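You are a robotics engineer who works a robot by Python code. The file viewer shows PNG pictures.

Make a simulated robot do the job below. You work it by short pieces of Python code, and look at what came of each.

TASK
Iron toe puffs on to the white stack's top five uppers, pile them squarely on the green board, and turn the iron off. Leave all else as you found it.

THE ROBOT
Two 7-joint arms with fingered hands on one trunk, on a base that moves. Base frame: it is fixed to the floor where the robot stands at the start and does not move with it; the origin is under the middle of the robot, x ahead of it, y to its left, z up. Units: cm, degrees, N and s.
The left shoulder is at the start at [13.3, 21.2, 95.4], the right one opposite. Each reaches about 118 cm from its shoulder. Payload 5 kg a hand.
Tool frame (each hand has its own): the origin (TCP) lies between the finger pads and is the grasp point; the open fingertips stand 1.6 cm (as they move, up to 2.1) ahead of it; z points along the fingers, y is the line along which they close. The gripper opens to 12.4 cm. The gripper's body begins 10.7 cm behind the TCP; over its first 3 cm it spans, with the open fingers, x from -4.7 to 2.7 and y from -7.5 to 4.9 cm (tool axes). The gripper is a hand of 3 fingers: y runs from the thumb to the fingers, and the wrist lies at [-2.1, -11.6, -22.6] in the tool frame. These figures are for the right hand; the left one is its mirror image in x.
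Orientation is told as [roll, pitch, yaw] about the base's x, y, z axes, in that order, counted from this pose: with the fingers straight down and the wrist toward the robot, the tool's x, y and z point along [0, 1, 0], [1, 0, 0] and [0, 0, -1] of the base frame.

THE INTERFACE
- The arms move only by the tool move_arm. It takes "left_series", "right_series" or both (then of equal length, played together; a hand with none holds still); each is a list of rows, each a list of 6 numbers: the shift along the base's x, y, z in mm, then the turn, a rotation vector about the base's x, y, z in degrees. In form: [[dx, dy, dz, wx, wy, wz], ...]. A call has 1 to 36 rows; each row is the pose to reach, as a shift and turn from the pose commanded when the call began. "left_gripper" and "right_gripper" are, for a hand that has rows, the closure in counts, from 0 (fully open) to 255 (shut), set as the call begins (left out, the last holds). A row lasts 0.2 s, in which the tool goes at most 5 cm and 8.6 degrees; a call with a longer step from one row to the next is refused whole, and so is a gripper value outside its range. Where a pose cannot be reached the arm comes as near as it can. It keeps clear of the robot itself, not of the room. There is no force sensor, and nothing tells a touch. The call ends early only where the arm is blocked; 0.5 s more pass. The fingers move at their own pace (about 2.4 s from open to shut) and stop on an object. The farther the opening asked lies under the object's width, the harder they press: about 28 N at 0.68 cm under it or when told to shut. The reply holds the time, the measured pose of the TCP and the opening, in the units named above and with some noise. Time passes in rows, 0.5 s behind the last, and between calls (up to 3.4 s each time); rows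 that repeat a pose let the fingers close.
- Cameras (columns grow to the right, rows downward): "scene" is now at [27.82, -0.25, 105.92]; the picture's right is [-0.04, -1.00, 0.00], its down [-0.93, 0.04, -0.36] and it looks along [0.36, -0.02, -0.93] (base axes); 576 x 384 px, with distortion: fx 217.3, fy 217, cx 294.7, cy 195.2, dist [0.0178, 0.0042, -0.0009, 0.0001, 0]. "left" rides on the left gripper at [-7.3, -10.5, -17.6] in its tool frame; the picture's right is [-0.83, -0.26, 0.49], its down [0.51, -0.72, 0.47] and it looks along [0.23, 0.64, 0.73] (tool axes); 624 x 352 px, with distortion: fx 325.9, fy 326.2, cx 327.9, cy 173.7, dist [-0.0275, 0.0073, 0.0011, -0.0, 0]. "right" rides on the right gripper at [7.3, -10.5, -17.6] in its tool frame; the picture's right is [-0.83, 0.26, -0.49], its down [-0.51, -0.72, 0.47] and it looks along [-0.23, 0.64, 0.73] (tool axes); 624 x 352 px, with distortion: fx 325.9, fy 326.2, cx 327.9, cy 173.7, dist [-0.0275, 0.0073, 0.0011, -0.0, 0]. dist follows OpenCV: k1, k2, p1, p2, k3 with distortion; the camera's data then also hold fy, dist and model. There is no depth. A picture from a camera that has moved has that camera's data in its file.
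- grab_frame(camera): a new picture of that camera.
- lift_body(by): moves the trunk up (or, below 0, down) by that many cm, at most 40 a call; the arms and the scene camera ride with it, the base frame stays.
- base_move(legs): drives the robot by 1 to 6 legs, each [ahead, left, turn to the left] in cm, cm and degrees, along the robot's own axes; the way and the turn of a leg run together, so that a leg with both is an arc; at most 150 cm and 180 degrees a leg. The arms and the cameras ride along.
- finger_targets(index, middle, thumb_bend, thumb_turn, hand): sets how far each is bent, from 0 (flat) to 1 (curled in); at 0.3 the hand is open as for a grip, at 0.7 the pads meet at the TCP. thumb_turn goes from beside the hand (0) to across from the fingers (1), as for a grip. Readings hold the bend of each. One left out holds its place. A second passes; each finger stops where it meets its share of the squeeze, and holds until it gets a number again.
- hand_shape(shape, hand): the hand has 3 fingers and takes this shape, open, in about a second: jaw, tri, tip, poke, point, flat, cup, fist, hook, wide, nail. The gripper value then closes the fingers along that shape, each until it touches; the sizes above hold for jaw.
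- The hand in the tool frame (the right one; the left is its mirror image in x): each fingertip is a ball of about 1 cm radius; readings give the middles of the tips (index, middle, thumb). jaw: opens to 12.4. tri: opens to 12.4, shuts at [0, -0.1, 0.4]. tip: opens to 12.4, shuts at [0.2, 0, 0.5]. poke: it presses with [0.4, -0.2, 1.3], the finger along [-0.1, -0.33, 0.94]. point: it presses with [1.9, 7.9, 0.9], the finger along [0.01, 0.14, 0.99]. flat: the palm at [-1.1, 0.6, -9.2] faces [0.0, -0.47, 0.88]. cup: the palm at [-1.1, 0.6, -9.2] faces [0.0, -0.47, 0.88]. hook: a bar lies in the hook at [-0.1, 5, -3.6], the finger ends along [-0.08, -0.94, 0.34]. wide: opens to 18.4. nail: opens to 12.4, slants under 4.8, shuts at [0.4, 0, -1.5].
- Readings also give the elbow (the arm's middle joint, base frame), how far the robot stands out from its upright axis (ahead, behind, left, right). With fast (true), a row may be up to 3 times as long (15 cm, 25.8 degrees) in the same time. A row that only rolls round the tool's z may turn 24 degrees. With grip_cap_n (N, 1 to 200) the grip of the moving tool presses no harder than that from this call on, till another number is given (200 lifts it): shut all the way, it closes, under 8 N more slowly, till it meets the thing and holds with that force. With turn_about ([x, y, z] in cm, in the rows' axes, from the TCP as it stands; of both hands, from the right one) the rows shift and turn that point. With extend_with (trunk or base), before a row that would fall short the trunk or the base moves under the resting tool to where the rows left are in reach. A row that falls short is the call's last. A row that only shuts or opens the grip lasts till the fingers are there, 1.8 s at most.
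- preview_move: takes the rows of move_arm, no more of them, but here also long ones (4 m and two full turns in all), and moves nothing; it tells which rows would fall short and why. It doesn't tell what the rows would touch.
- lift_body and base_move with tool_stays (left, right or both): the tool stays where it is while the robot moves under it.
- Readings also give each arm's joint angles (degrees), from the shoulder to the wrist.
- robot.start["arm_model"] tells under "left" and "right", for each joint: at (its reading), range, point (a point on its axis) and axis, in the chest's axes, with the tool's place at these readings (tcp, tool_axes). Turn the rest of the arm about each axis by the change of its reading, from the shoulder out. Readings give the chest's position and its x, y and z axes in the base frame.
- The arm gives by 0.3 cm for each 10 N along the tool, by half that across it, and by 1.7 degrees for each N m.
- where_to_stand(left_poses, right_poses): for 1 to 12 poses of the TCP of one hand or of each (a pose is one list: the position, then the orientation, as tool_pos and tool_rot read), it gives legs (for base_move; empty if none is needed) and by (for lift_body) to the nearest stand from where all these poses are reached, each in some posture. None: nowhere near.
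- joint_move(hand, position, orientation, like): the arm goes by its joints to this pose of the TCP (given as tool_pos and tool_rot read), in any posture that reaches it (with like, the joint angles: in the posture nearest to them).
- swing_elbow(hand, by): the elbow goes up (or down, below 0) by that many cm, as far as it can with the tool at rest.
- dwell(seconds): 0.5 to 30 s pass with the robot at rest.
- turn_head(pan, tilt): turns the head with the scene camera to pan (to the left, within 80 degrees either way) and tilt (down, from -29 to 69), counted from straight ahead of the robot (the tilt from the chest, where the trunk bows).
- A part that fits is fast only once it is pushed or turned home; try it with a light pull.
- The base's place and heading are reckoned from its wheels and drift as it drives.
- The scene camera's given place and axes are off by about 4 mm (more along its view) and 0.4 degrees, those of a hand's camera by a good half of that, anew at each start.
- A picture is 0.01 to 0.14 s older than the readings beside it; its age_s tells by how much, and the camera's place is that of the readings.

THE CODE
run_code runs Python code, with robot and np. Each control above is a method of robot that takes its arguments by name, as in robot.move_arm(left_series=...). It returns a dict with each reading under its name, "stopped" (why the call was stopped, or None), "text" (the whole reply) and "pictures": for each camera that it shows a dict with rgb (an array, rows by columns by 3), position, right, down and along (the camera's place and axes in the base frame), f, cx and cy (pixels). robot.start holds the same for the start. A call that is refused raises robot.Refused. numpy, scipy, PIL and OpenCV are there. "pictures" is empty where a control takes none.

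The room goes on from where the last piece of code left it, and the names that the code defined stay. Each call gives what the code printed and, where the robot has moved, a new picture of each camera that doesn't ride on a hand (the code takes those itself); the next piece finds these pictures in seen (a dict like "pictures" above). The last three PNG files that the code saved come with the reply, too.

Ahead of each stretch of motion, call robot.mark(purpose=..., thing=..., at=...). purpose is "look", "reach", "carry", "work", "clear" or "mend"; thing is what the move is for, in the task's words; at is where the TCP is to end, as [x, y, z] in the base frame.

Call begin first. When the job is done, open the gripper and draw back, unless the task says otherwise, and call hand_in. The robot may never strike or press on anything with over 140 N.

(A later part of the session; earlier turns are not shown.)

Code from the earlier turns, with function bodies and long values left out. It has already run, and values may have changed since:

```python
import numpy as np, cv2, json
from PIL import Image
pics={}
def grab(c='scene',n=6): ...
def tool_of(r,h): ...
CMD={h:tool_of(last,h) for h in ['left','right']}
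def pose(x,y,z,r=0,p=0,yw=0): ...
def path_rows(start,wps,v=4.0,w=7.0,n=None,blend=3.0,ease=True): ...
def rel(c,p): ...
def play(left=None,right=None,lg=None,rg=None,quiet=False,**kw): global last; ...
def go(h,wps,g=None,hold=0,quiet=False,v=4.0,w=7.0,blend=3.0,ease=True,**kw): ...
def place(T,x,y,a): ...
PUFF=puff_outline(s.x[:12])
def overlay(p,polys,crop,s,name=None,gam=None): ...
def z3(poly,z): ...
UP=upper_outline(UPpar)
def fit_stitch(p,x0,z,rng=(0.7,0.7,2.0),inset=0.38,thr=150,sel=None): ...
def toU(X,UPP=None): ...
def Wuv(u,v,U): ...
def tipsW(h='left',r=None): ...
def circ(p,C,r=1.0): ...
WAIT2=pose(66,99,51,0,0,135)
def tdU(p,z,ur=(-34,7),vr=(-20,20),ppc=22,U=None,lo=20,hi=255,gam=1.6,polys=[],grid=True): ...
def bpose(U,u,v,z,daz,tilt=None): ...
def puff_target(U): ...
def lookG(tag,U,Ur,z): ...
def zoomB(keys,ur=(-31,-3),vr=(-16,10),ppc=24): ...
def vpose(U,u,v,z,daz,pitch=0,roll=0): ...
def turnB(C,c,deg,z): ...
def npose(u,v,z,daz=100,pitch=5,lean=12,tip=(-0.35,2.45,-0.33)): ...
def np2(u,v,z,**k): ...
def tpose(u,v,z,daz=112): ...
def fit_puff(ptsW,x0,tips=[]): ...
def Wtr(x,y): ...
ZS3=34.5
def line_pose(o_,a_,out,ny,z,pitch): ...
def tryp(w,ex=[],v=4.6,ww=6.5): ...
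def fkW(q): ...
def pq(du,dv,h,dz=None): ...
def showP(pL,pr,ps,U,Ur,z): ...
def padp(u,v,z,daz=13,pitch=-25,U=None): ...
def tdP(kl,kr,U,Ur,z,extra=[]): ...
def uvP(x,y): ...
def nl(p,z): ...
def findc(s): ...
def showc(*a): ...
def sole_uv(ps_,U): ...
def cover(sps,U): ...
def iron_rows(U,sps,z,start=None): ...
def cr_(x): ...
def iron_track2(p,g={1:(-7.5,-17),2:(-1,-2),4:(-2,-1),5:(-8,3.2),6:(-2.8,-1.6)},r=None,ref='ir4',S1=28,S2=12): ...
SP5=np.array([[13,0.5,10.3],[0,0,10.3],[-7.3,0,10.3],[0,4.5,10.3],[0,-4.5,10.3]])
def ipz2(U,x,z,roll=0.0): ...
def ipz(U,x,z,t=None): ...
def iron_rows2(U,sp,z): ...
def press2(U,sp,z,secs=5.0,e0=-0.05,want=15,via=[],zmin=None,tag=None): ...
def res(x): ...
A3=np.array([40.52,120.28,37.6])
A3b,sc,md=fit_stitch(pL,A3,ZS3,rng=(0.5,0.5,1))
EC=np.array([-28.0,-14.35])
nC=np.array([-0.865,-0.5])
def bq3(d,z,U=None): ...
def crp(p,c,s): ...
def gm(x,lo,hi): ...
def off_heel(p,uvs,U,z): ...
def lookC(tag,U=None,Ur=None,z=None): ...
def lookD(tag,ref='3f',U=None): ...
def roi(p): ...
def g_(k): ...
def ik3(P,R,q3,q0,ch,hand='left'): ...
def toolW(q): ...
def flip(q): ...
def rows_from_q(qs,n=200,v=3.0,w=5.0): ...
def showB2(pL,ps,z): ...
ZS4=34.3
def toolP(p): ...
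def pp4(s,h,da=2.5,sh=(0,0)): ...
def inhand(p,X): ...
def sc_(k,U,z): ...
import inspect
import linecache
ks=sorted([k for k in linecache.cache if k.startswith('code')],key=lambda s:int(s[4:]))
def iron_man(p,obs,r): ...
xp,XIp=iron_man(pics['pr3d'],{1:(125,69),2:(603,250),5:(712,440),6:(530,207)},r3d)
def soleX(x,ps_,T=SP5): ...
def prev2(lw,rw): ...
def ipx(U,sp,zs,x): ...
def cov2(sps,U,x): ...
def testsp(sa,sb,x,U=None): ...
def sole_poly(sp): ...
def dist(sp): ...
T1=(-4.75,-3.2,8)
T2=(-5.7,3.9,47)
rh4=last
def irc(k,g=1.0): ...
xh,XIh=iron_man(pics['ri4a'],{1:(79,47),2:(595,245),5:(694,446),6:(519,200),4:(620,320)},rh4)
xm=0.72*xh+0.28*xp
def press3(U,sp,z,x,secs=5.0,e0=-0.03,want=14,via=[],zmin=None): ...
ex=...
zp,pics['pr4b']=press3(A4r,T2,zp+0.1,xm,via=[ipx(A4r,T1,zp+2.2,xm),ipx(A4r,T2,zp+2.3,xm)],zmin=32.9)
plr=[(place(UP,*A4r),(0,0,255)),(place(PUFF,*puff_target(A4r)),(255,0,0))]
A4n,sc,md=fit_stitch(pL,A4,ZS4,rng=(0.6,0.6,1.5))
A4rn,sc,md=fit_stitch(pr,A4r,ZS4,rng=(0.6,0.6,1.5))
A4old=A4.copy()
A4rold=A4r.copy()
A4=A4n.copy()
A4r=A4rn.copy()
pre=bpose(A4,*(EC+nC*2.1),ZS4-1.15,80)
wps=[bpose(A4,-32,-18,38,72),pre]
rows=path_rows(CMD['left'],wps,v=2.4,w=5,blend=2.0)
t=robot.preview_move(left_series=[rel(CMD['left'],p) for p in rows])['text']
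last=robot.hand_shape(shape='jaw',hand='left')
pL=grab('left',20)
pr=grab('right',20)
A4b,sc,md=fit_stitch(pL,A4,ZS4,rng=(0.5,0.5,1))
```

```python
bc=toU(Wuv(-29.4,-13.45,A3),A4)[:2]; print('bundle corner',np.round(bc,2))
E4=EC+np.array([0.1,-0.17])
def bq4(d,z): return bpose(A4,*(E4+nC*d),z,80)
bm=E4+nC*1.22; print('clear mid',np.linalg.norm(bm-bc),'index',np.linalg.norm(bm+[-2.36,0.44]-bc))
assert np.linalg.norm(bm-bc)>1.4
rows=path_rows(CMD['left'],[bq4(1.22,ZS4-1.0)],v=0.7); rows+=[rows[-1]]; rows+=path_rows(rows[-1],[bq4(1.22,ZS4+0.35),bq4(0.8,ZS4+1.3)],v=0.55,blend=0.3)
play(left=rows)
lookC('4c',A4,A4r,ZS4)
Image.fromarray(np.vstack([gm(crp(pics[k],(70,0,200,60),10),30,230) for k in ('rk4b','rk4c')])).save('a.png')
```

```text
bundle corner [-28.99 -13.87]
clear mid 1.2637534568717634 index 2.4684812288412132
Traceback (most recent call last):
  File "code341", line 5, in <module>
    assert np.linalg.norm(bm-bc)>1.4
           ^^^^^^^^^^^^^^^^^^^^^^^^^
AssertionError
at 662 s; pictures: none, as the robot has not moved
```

```python
E4=np.array([-27.72,-14.82])
bm=E4+nC*1.22; print('clear mid',np.linalg.norm(bm-bc),'index',np.linalg.norm(bm+[-2.36,0.44]-bc))
assert np.linalg.norm(bm-bc)>1.4
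rows=path_rows(CMD['left'],[bq4(1.22,ZS4-1.0)],v=0.7); rows+=[rows[-1]]; rows+=path_rows(rows[-1],[bq4(1.22,ZS4+0.35),bq4(0.8,ZS4+1.3)],v=0.55,blend=0.3)
play(left=rows)
lookC('4c',A4,A4r,ZS4)
Image.fromarray(np.vstack([gm(crp(pics[k],(70,0,200,60),10),30,230) for k in ('rk4b','rk4c')])).save('a.png')
```

```text
clear mid 1.5777520556302604 index 2.42322684171986
left [24.78, 91.47, 37.62] [-0.3, 50.1, -64.5] w 3.06 q [132.3, 6.3, -112.0, 100.4, -110.5, 77.3, 130.2] cmd-err [-0.    0.04 -0.17]
right [65.89, 99.16, 50.97] [0.0, 0.3, 135.0] w 0.75 q [-48.6, 104.3, 86.0, 86.9, 116.7, -52.9, -49.8] cmd-err [-0.11  0.16 -0.03]
t 665.3 base [8.23, 22.49, 85.6] chest [9.48, 37.7, 84.83] stopped None
[[-30.59 -14.76  35.42]
 [-28.25 -15.24  35.45]
 [-29.3  -11.78  39.4 ]]
at 665 s; pictures: scene, b.png, a.png
```

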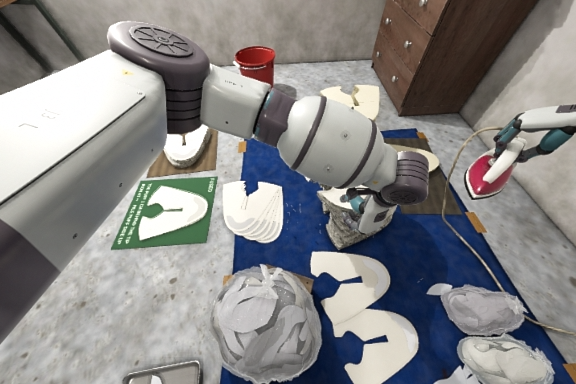

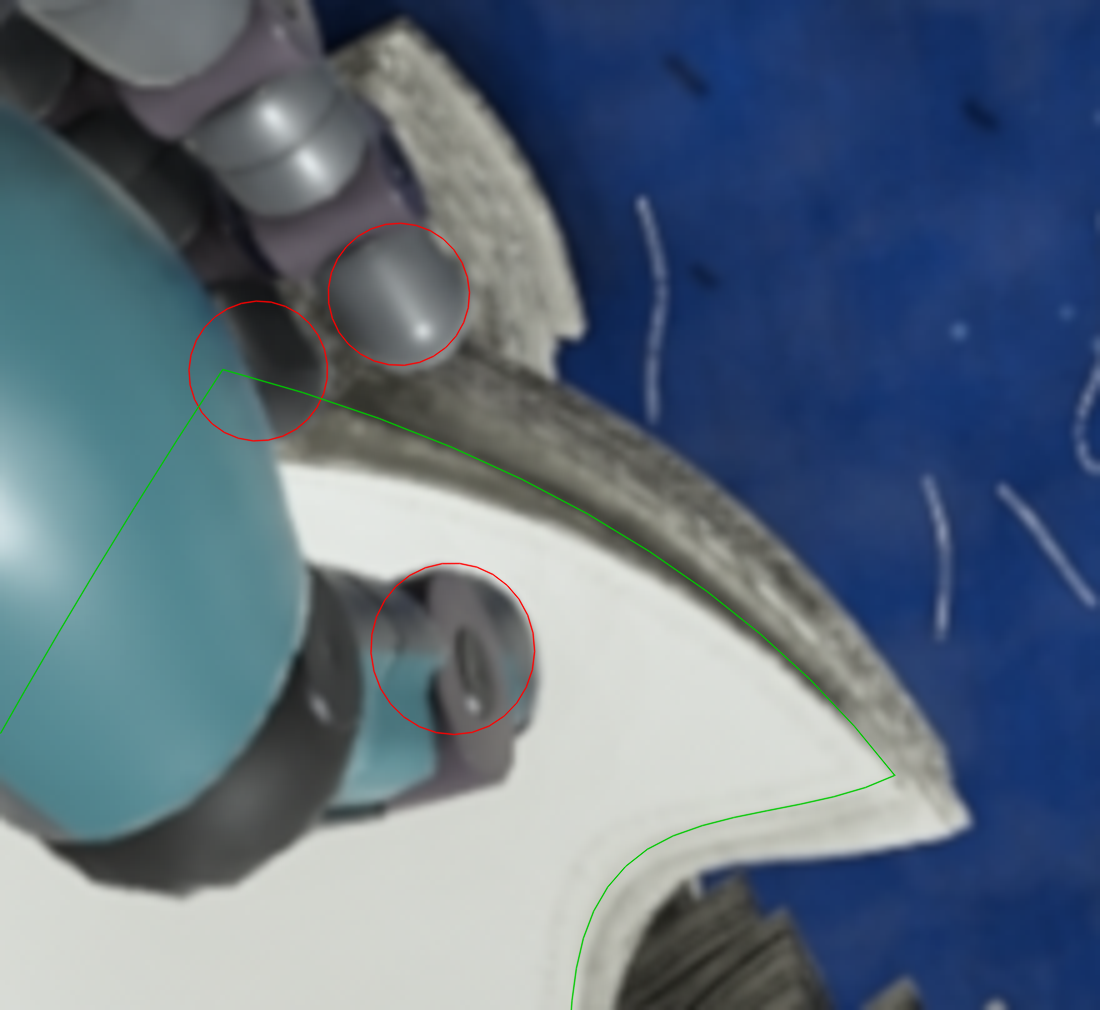

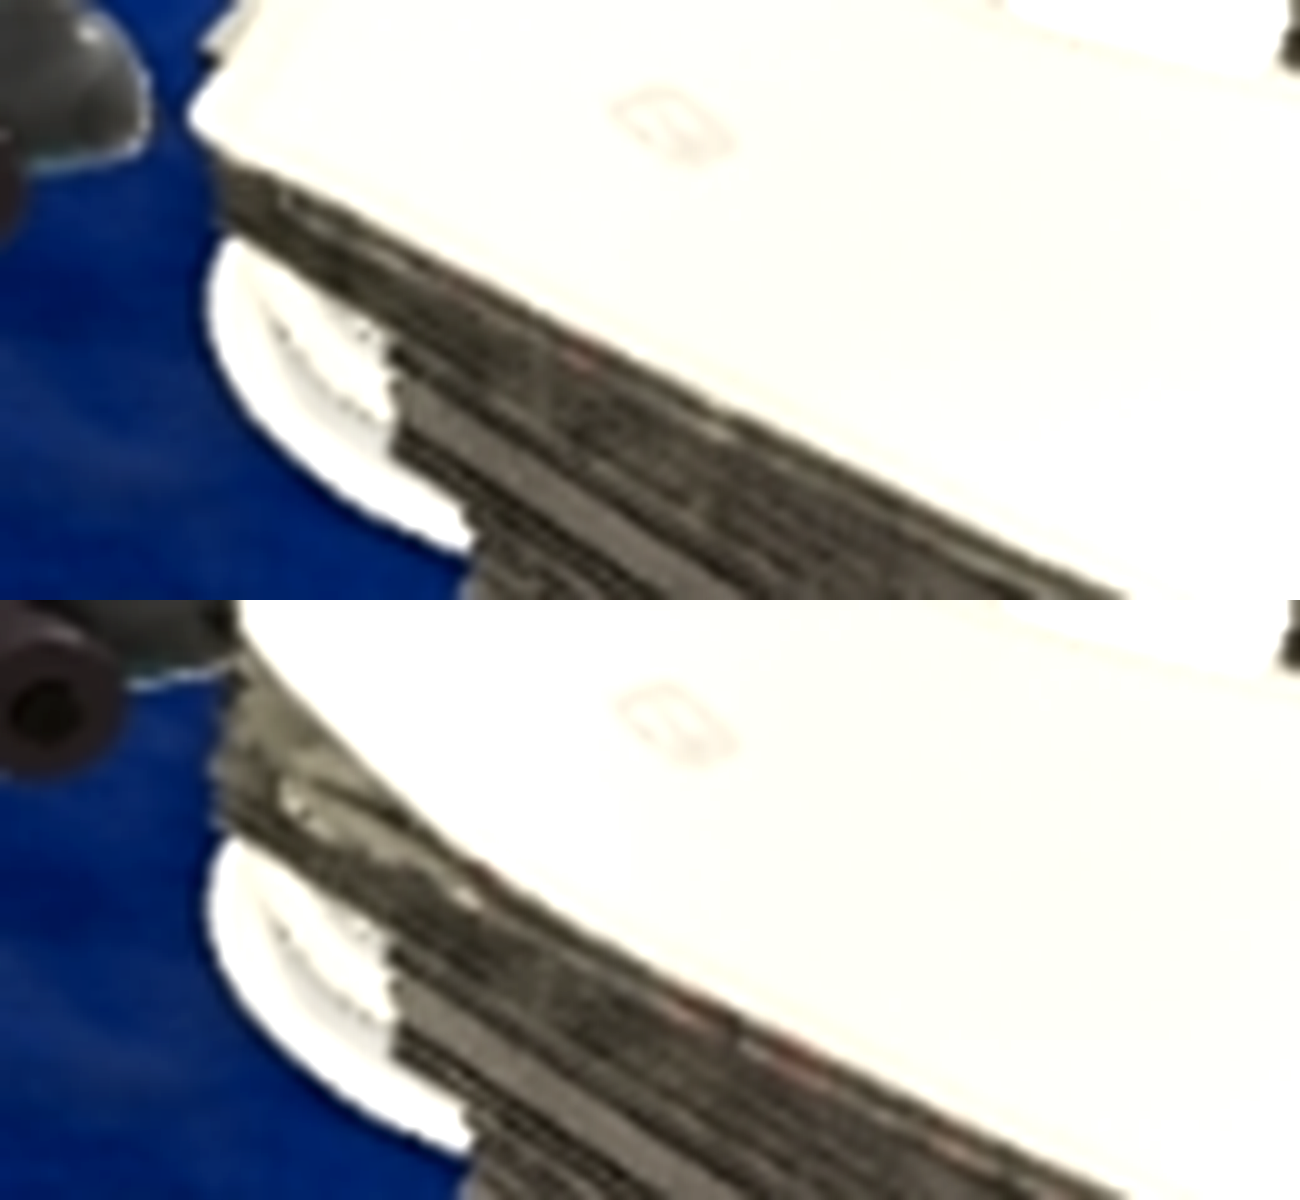

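```python
pics['rk4c']=grab('right',60)
Image.fromarray(np.vstack([np.hstack([gm(crp(pics[k],(80,0,140,40),15),20,200) for k in kk]) for kk in (('rk4b','rk4c'),('rk3c','rk3o'))])).save('a.png')
pics['k4c']=grab('left',40)
Image.fromarray(np.hstack([gm(crp(pics[k],(290,200,440,320),6),20,200) for k in ('k4c','k3o')])).save('b.png')
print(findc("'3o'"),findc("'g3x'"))
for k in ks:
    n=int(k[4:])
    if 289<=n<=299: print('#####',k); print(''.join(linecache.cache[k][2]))
```

```text
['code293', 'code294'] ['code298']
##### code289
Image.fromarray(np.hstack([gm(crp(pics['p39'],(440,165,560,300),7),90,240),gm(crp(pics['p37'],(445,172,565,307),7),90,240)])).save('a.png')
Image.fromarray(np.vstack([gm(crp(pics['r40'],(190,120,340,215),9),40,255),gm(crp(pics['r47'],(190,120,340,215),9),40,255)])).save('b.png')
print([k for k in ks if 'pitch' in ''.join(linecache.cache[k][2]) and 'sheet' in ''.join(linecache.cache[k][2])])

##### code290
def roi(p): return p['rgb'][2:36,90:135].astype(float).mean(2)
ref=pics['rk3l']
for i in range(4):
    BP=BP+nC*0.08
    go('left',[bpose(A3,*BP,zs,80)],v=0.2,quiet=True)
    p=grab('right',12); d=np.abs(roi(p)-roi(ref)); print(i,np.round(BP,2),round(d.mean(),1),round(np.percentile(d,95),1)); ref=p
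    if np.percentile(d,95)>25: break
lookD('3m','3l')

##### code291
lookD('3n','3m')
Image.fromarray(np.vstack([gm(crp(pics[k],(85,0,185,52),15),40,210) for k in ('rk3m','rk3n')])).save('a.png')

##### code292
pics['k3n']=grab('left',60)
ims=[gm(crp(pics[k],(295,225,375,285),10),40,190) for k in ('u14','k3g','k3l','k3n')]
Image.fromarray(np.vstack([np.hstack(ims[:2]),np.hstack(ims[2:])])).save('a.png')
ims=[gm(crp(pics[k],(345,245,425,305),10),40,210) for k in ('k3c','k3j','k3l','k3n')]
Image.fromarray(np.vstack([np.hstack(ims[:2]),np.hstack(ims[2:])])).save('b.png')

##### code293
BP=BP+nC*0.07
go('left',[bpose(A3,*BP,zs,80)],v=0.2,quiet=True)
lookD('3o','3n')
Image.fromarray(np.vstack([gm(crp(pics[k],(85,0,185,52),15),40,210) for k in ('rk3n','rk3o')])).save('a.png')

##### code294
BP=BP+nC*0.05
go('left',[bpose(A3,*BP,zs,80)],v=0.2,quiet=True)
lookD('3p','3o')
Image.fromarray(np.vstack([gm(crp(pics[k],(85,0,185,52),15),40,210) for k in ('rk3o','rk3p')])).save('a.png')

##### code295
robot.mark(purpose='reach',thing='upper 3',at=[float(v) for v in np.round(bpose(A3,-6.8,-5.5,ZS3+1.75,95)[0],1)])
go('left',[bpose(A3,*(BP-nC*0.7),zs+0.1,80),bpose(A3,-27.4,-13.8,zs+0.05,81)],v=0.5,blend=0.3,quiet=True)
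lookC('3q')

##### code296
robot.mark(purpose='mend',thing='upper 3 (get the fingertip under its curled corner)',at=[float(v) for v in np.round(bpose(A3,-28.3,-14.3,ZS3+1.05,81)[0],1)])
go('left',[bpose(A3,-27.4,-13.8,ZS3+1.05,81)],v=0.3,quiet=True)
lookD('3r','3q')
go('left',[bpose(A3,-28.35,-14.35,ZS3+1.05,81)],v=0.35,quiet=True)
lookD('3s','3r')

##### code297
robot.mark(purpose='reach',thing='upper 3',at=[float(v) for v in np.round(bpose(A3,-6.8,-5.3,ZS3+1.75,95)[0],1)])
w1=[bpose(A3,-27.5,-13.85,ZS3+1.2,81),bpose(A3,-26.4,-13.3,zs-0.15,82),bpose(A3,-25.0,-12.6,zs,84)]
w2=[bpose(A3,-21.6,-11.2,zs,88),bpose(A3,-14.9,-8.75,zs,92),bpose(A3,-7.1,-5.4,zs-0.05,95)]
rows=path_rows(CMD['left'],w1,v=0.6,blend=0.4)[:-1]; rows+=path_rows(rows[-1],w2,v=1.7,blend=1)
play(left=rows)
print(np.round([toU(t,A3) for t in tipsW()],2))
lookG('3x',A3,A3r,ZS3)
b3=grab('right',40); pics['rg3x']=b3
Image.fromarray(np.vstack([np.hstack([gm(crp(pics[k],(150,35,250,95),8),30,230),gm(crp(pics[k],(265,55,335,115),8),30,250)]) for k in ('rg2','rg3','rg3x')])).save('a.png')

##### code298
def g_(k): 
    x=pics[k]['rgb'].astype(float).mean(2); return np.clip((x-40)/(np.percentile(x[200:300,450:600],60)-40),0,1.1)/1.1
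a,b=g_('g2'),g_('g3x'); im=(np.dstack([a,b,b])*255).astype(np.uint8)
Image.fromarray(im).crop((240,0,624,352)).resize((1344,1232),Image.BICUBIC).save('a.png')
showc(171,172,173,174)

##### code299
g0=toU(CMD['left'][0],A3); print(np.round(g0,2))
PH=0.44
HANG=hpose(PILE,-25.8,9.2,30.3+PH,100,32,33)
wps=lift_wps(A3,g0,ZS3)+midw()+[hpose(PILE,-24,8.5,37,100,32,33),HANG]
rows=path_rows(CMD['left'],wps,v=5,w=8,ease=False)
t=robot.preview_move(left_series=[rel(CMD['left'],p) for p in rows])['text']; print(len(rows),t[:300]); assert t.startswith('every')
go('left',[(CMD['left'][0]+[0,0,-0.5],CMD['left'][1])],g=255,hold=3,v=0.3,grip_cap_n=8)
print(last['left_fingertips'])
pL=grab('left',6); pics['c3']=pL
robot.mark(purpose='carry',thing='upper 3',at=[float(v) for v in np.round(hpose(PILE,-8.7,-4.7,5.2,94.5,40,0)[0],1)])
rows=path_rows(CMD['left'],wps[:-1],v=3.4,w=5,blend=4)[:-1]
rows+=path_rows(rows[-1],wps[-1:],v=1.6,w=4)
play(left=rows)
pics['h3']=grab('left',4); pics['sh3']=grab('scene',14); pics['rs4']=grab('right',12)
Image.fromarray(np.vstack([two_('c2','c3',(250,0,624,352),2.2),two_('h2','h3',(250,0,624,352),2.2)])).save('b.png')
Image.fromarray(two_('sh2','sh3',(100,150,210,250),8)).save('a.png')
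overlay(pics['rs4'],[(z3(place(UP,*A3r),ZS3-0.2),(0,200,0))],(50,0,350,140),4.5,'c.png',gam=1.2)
at 665 s; pictures: a.png, b.png
```

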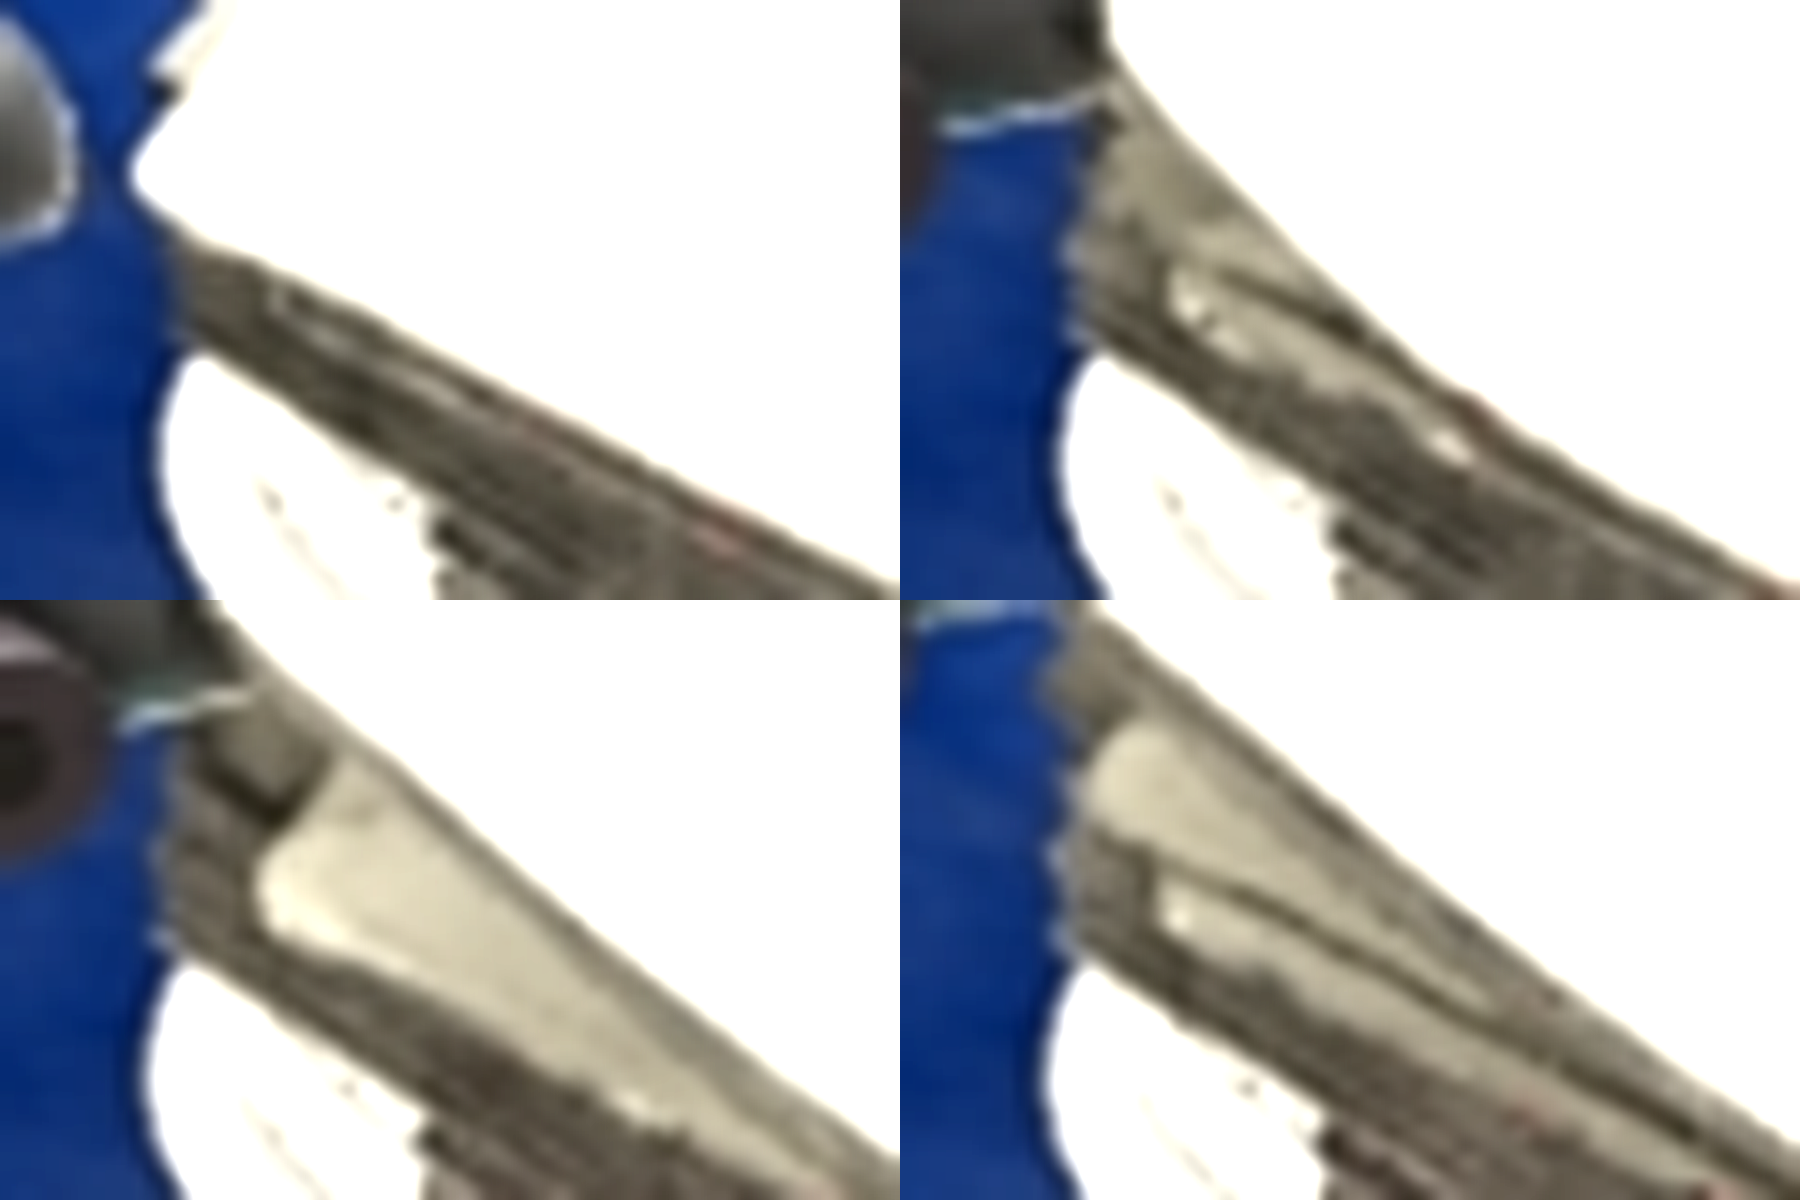

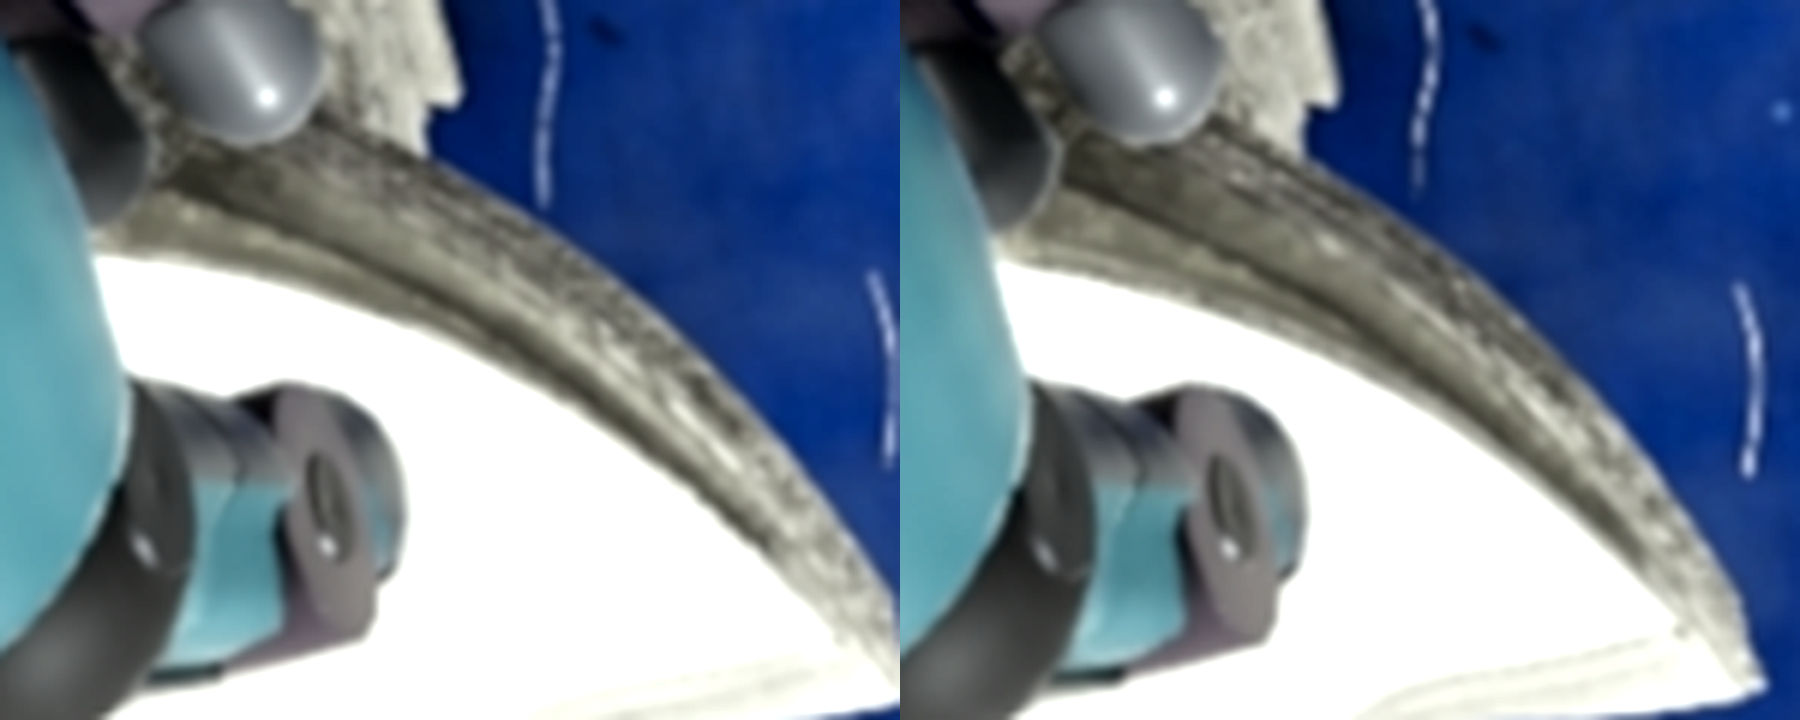

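```python
zs=ZS4+1.8
w1=[bpose(A4,-27.6,-14.5,ZS4+1.2,80.5),bpose(A4,-26.9,-13.8,ZS4+1.3,81)]
go('left',w1,v=0.5,blend=0.3,quiet=True)
lookC('4d',A4,A4r,ZS4)
```

```text
[[-29.07 -13.34  35.48]
 [-26.72 -13.78  35.52]
 [-27.86 -10.32  39.45]]
at 667 s; pictures: scene, b.png, a.png
```

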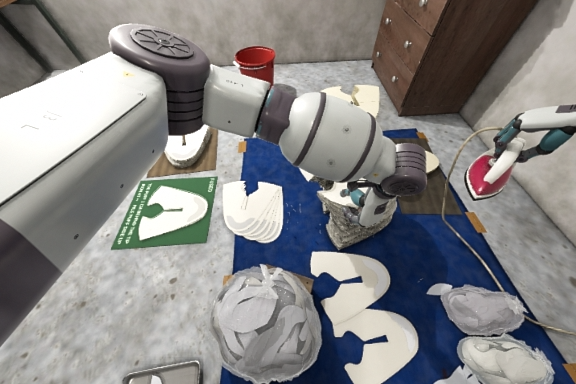

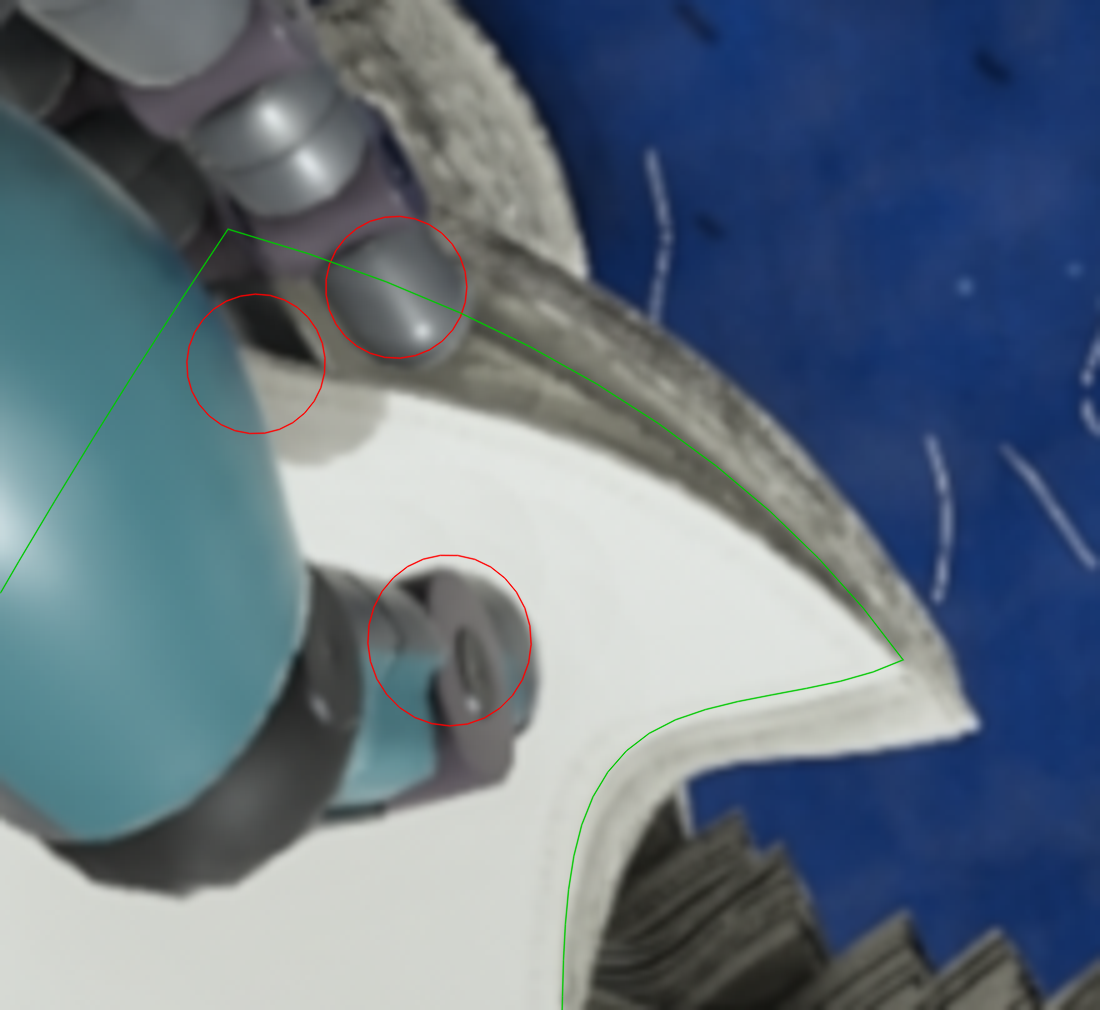

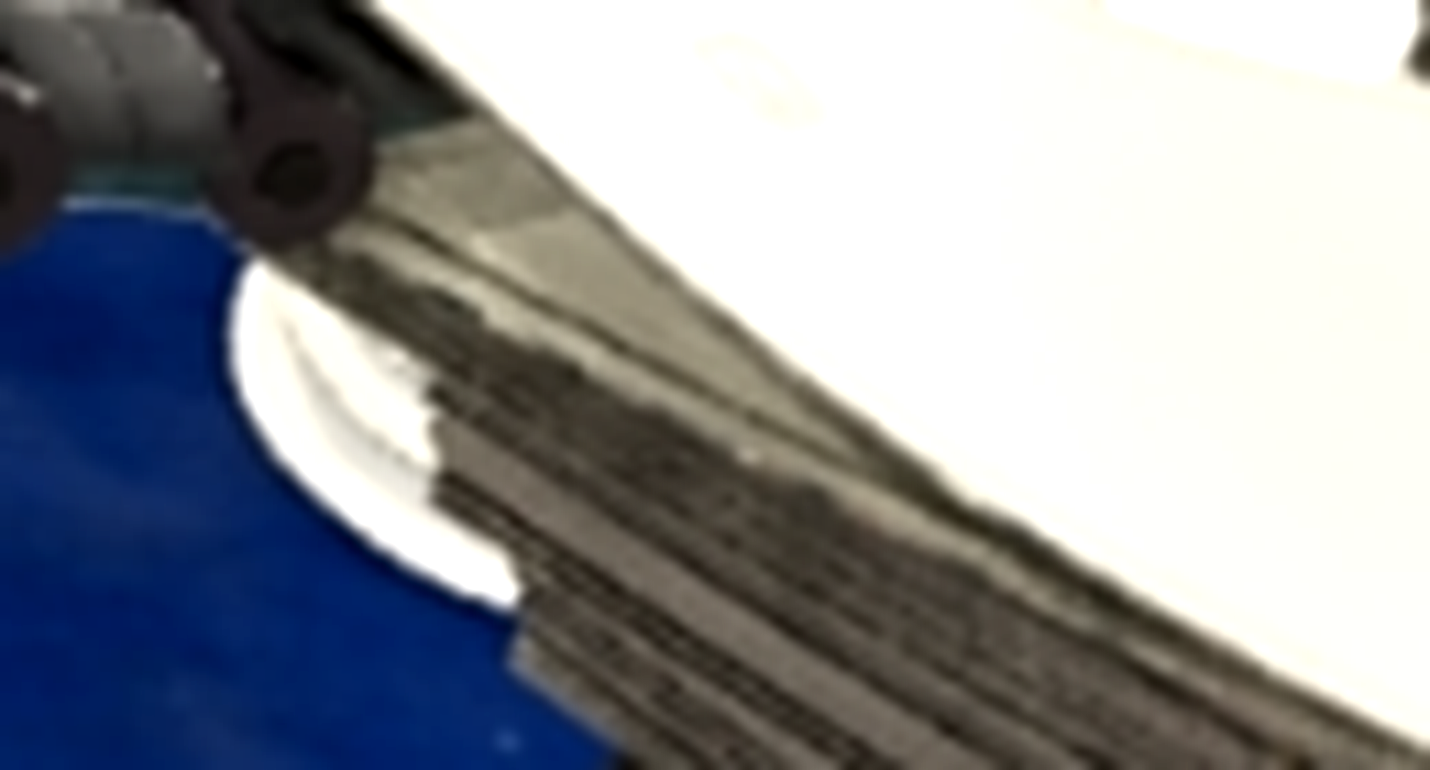

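```python
w1=[bpose(A4,-26.2,-13.25,zs-0.2,82),bpose(A4,-25.0,-12.6,zs,84)]
w2=[bpose(A4,-21.6,-11.2,zs,88),bpose(A4,-14.9,-8.75,zs,92),bpose(A4,-7.1,-5.4,zs-0.05,95)]
rows=path_rows(CMD['left'],w1,v=0.7,blend=0.4)[:-1]; rows+=path_rows(rows[-1],w2,v=1.7,blend=1)
t=robot.preview_move(left_series=[rel(CMD['left'],p) for p in rows])['text']; print(len(rows),t[:100]); assert t.startswith('every')
play(left=rows)
print(np.round([toU(t,A4) for t in tipsW()],2))
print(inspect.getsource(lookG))
lookG('4',A4,A4r,ZS4)
b3=grab('right',40); pics['rg4']=b3
Image.fromarray(np.vstack([np.hstack([gm(crp(pics[k],(150,35,250,95),8),30,230),gm(crp(pics[k],(265,55,335,115),8),30,250)]) for k in ('rg3x','rg4')])).save('a.png')
a,b=g_('g3x'),g_('g4'); im=(np.dstack([a,b,b])*255).astype(np.uint8)
Image.fromarray(im).crop((240,0,624,352)).resize((1152,1056),Image.BICUBIC).save('c.png')
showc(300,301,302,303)
```

```text
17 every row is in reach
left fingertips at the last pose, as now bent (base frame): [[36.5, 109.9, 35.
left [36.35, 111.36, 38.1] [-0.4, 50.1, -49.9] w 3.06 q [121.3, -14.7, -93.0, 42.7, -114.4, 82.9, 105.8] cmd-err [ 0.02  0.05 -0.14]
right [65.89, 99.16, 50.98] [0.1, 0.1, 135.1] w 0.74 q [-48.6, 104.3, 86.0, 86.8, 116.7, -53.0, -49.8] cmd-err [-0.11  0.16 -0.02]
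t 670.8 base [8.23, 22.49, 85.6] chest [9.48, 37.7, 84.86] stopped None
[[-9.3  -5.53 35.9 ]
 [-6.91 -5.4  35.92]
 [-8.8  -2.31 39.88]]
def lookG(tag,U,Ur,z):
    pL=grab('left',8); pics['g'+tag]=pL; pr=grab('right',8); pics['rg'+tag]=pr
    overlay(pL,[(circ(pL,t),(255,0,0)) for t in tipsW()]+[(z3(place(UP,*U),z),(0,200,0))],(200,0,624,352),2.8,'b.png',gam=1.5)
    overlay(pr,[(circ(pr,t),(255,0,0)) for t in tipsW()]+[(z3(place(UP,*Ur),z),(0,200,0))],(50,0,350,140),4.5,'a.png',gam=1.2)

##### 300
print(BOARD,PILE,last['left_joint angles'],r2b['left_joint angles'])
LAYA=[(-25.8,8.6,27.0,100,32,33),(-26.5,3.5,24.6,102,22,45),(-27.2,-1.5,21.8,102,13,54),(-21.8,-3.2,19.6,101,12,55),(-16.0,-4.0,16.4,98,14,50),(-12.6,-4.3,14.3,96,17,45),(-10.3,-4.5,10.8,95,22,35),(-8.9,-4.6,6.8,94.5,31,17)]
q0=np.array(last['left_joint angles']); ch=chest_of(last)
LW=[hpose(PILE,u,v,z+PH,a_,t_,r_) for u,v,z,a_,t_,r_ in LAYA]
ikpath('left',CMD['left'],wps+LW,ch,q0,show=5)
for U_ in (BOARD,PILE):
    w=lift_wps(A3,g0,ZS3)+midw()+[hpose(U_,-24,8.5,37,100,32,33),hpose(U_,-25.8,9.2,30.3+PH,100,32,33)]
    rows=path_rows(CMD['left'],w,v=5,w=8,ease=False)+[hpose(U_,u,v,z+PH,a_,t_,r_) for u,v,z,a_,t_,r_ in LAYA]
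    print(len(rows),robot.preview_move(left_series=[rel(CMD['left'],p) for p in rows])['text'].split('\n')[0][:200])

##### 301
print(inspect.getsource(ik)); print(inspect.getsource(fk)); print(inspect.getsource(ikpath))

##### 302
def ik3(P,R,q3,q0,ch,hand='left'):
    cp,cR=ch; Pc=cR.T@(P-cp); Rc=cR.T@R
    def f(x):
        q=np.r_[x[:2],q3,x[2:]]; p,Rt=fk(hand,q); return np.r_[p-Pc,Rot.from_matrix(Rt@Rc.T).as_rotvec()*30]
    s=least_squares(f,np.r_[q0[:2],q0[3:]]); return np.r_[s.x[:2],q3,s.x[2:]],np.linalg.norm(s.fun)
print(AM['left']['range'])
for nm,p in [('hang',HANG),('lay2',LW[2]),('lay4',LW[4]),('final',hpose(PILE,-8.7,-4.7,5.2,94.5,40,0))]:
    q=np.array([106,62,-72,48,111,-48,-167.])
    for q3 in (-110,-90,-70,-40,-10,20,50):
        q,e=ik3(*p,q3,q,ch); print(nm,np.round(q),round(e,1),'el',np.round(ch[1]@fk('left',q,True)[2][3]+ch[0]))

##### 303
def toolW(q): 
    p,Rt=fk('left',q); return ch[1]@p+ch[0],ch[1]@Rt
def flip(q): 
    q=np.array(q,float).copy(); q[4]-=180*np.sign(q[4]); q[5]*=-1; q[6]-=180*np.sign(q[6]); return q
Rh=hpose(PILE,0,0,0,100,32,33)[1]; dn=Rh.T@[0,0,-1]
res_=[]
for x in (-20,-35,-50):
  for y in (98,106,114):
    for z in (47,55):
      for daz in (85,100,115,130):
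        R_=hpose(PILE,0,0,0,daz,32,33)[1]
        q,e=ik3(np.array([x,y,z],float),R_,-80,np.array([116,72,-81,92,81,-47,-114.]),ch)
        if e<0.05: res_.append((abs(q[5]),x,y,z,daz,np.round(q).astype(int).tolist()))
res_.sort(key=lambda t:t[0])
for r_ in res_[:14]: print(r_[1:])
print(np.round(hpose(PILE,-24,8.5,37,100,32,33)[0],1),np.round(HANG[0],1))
at 671 s; pictures: scene, b.png, a.png, c.png
```

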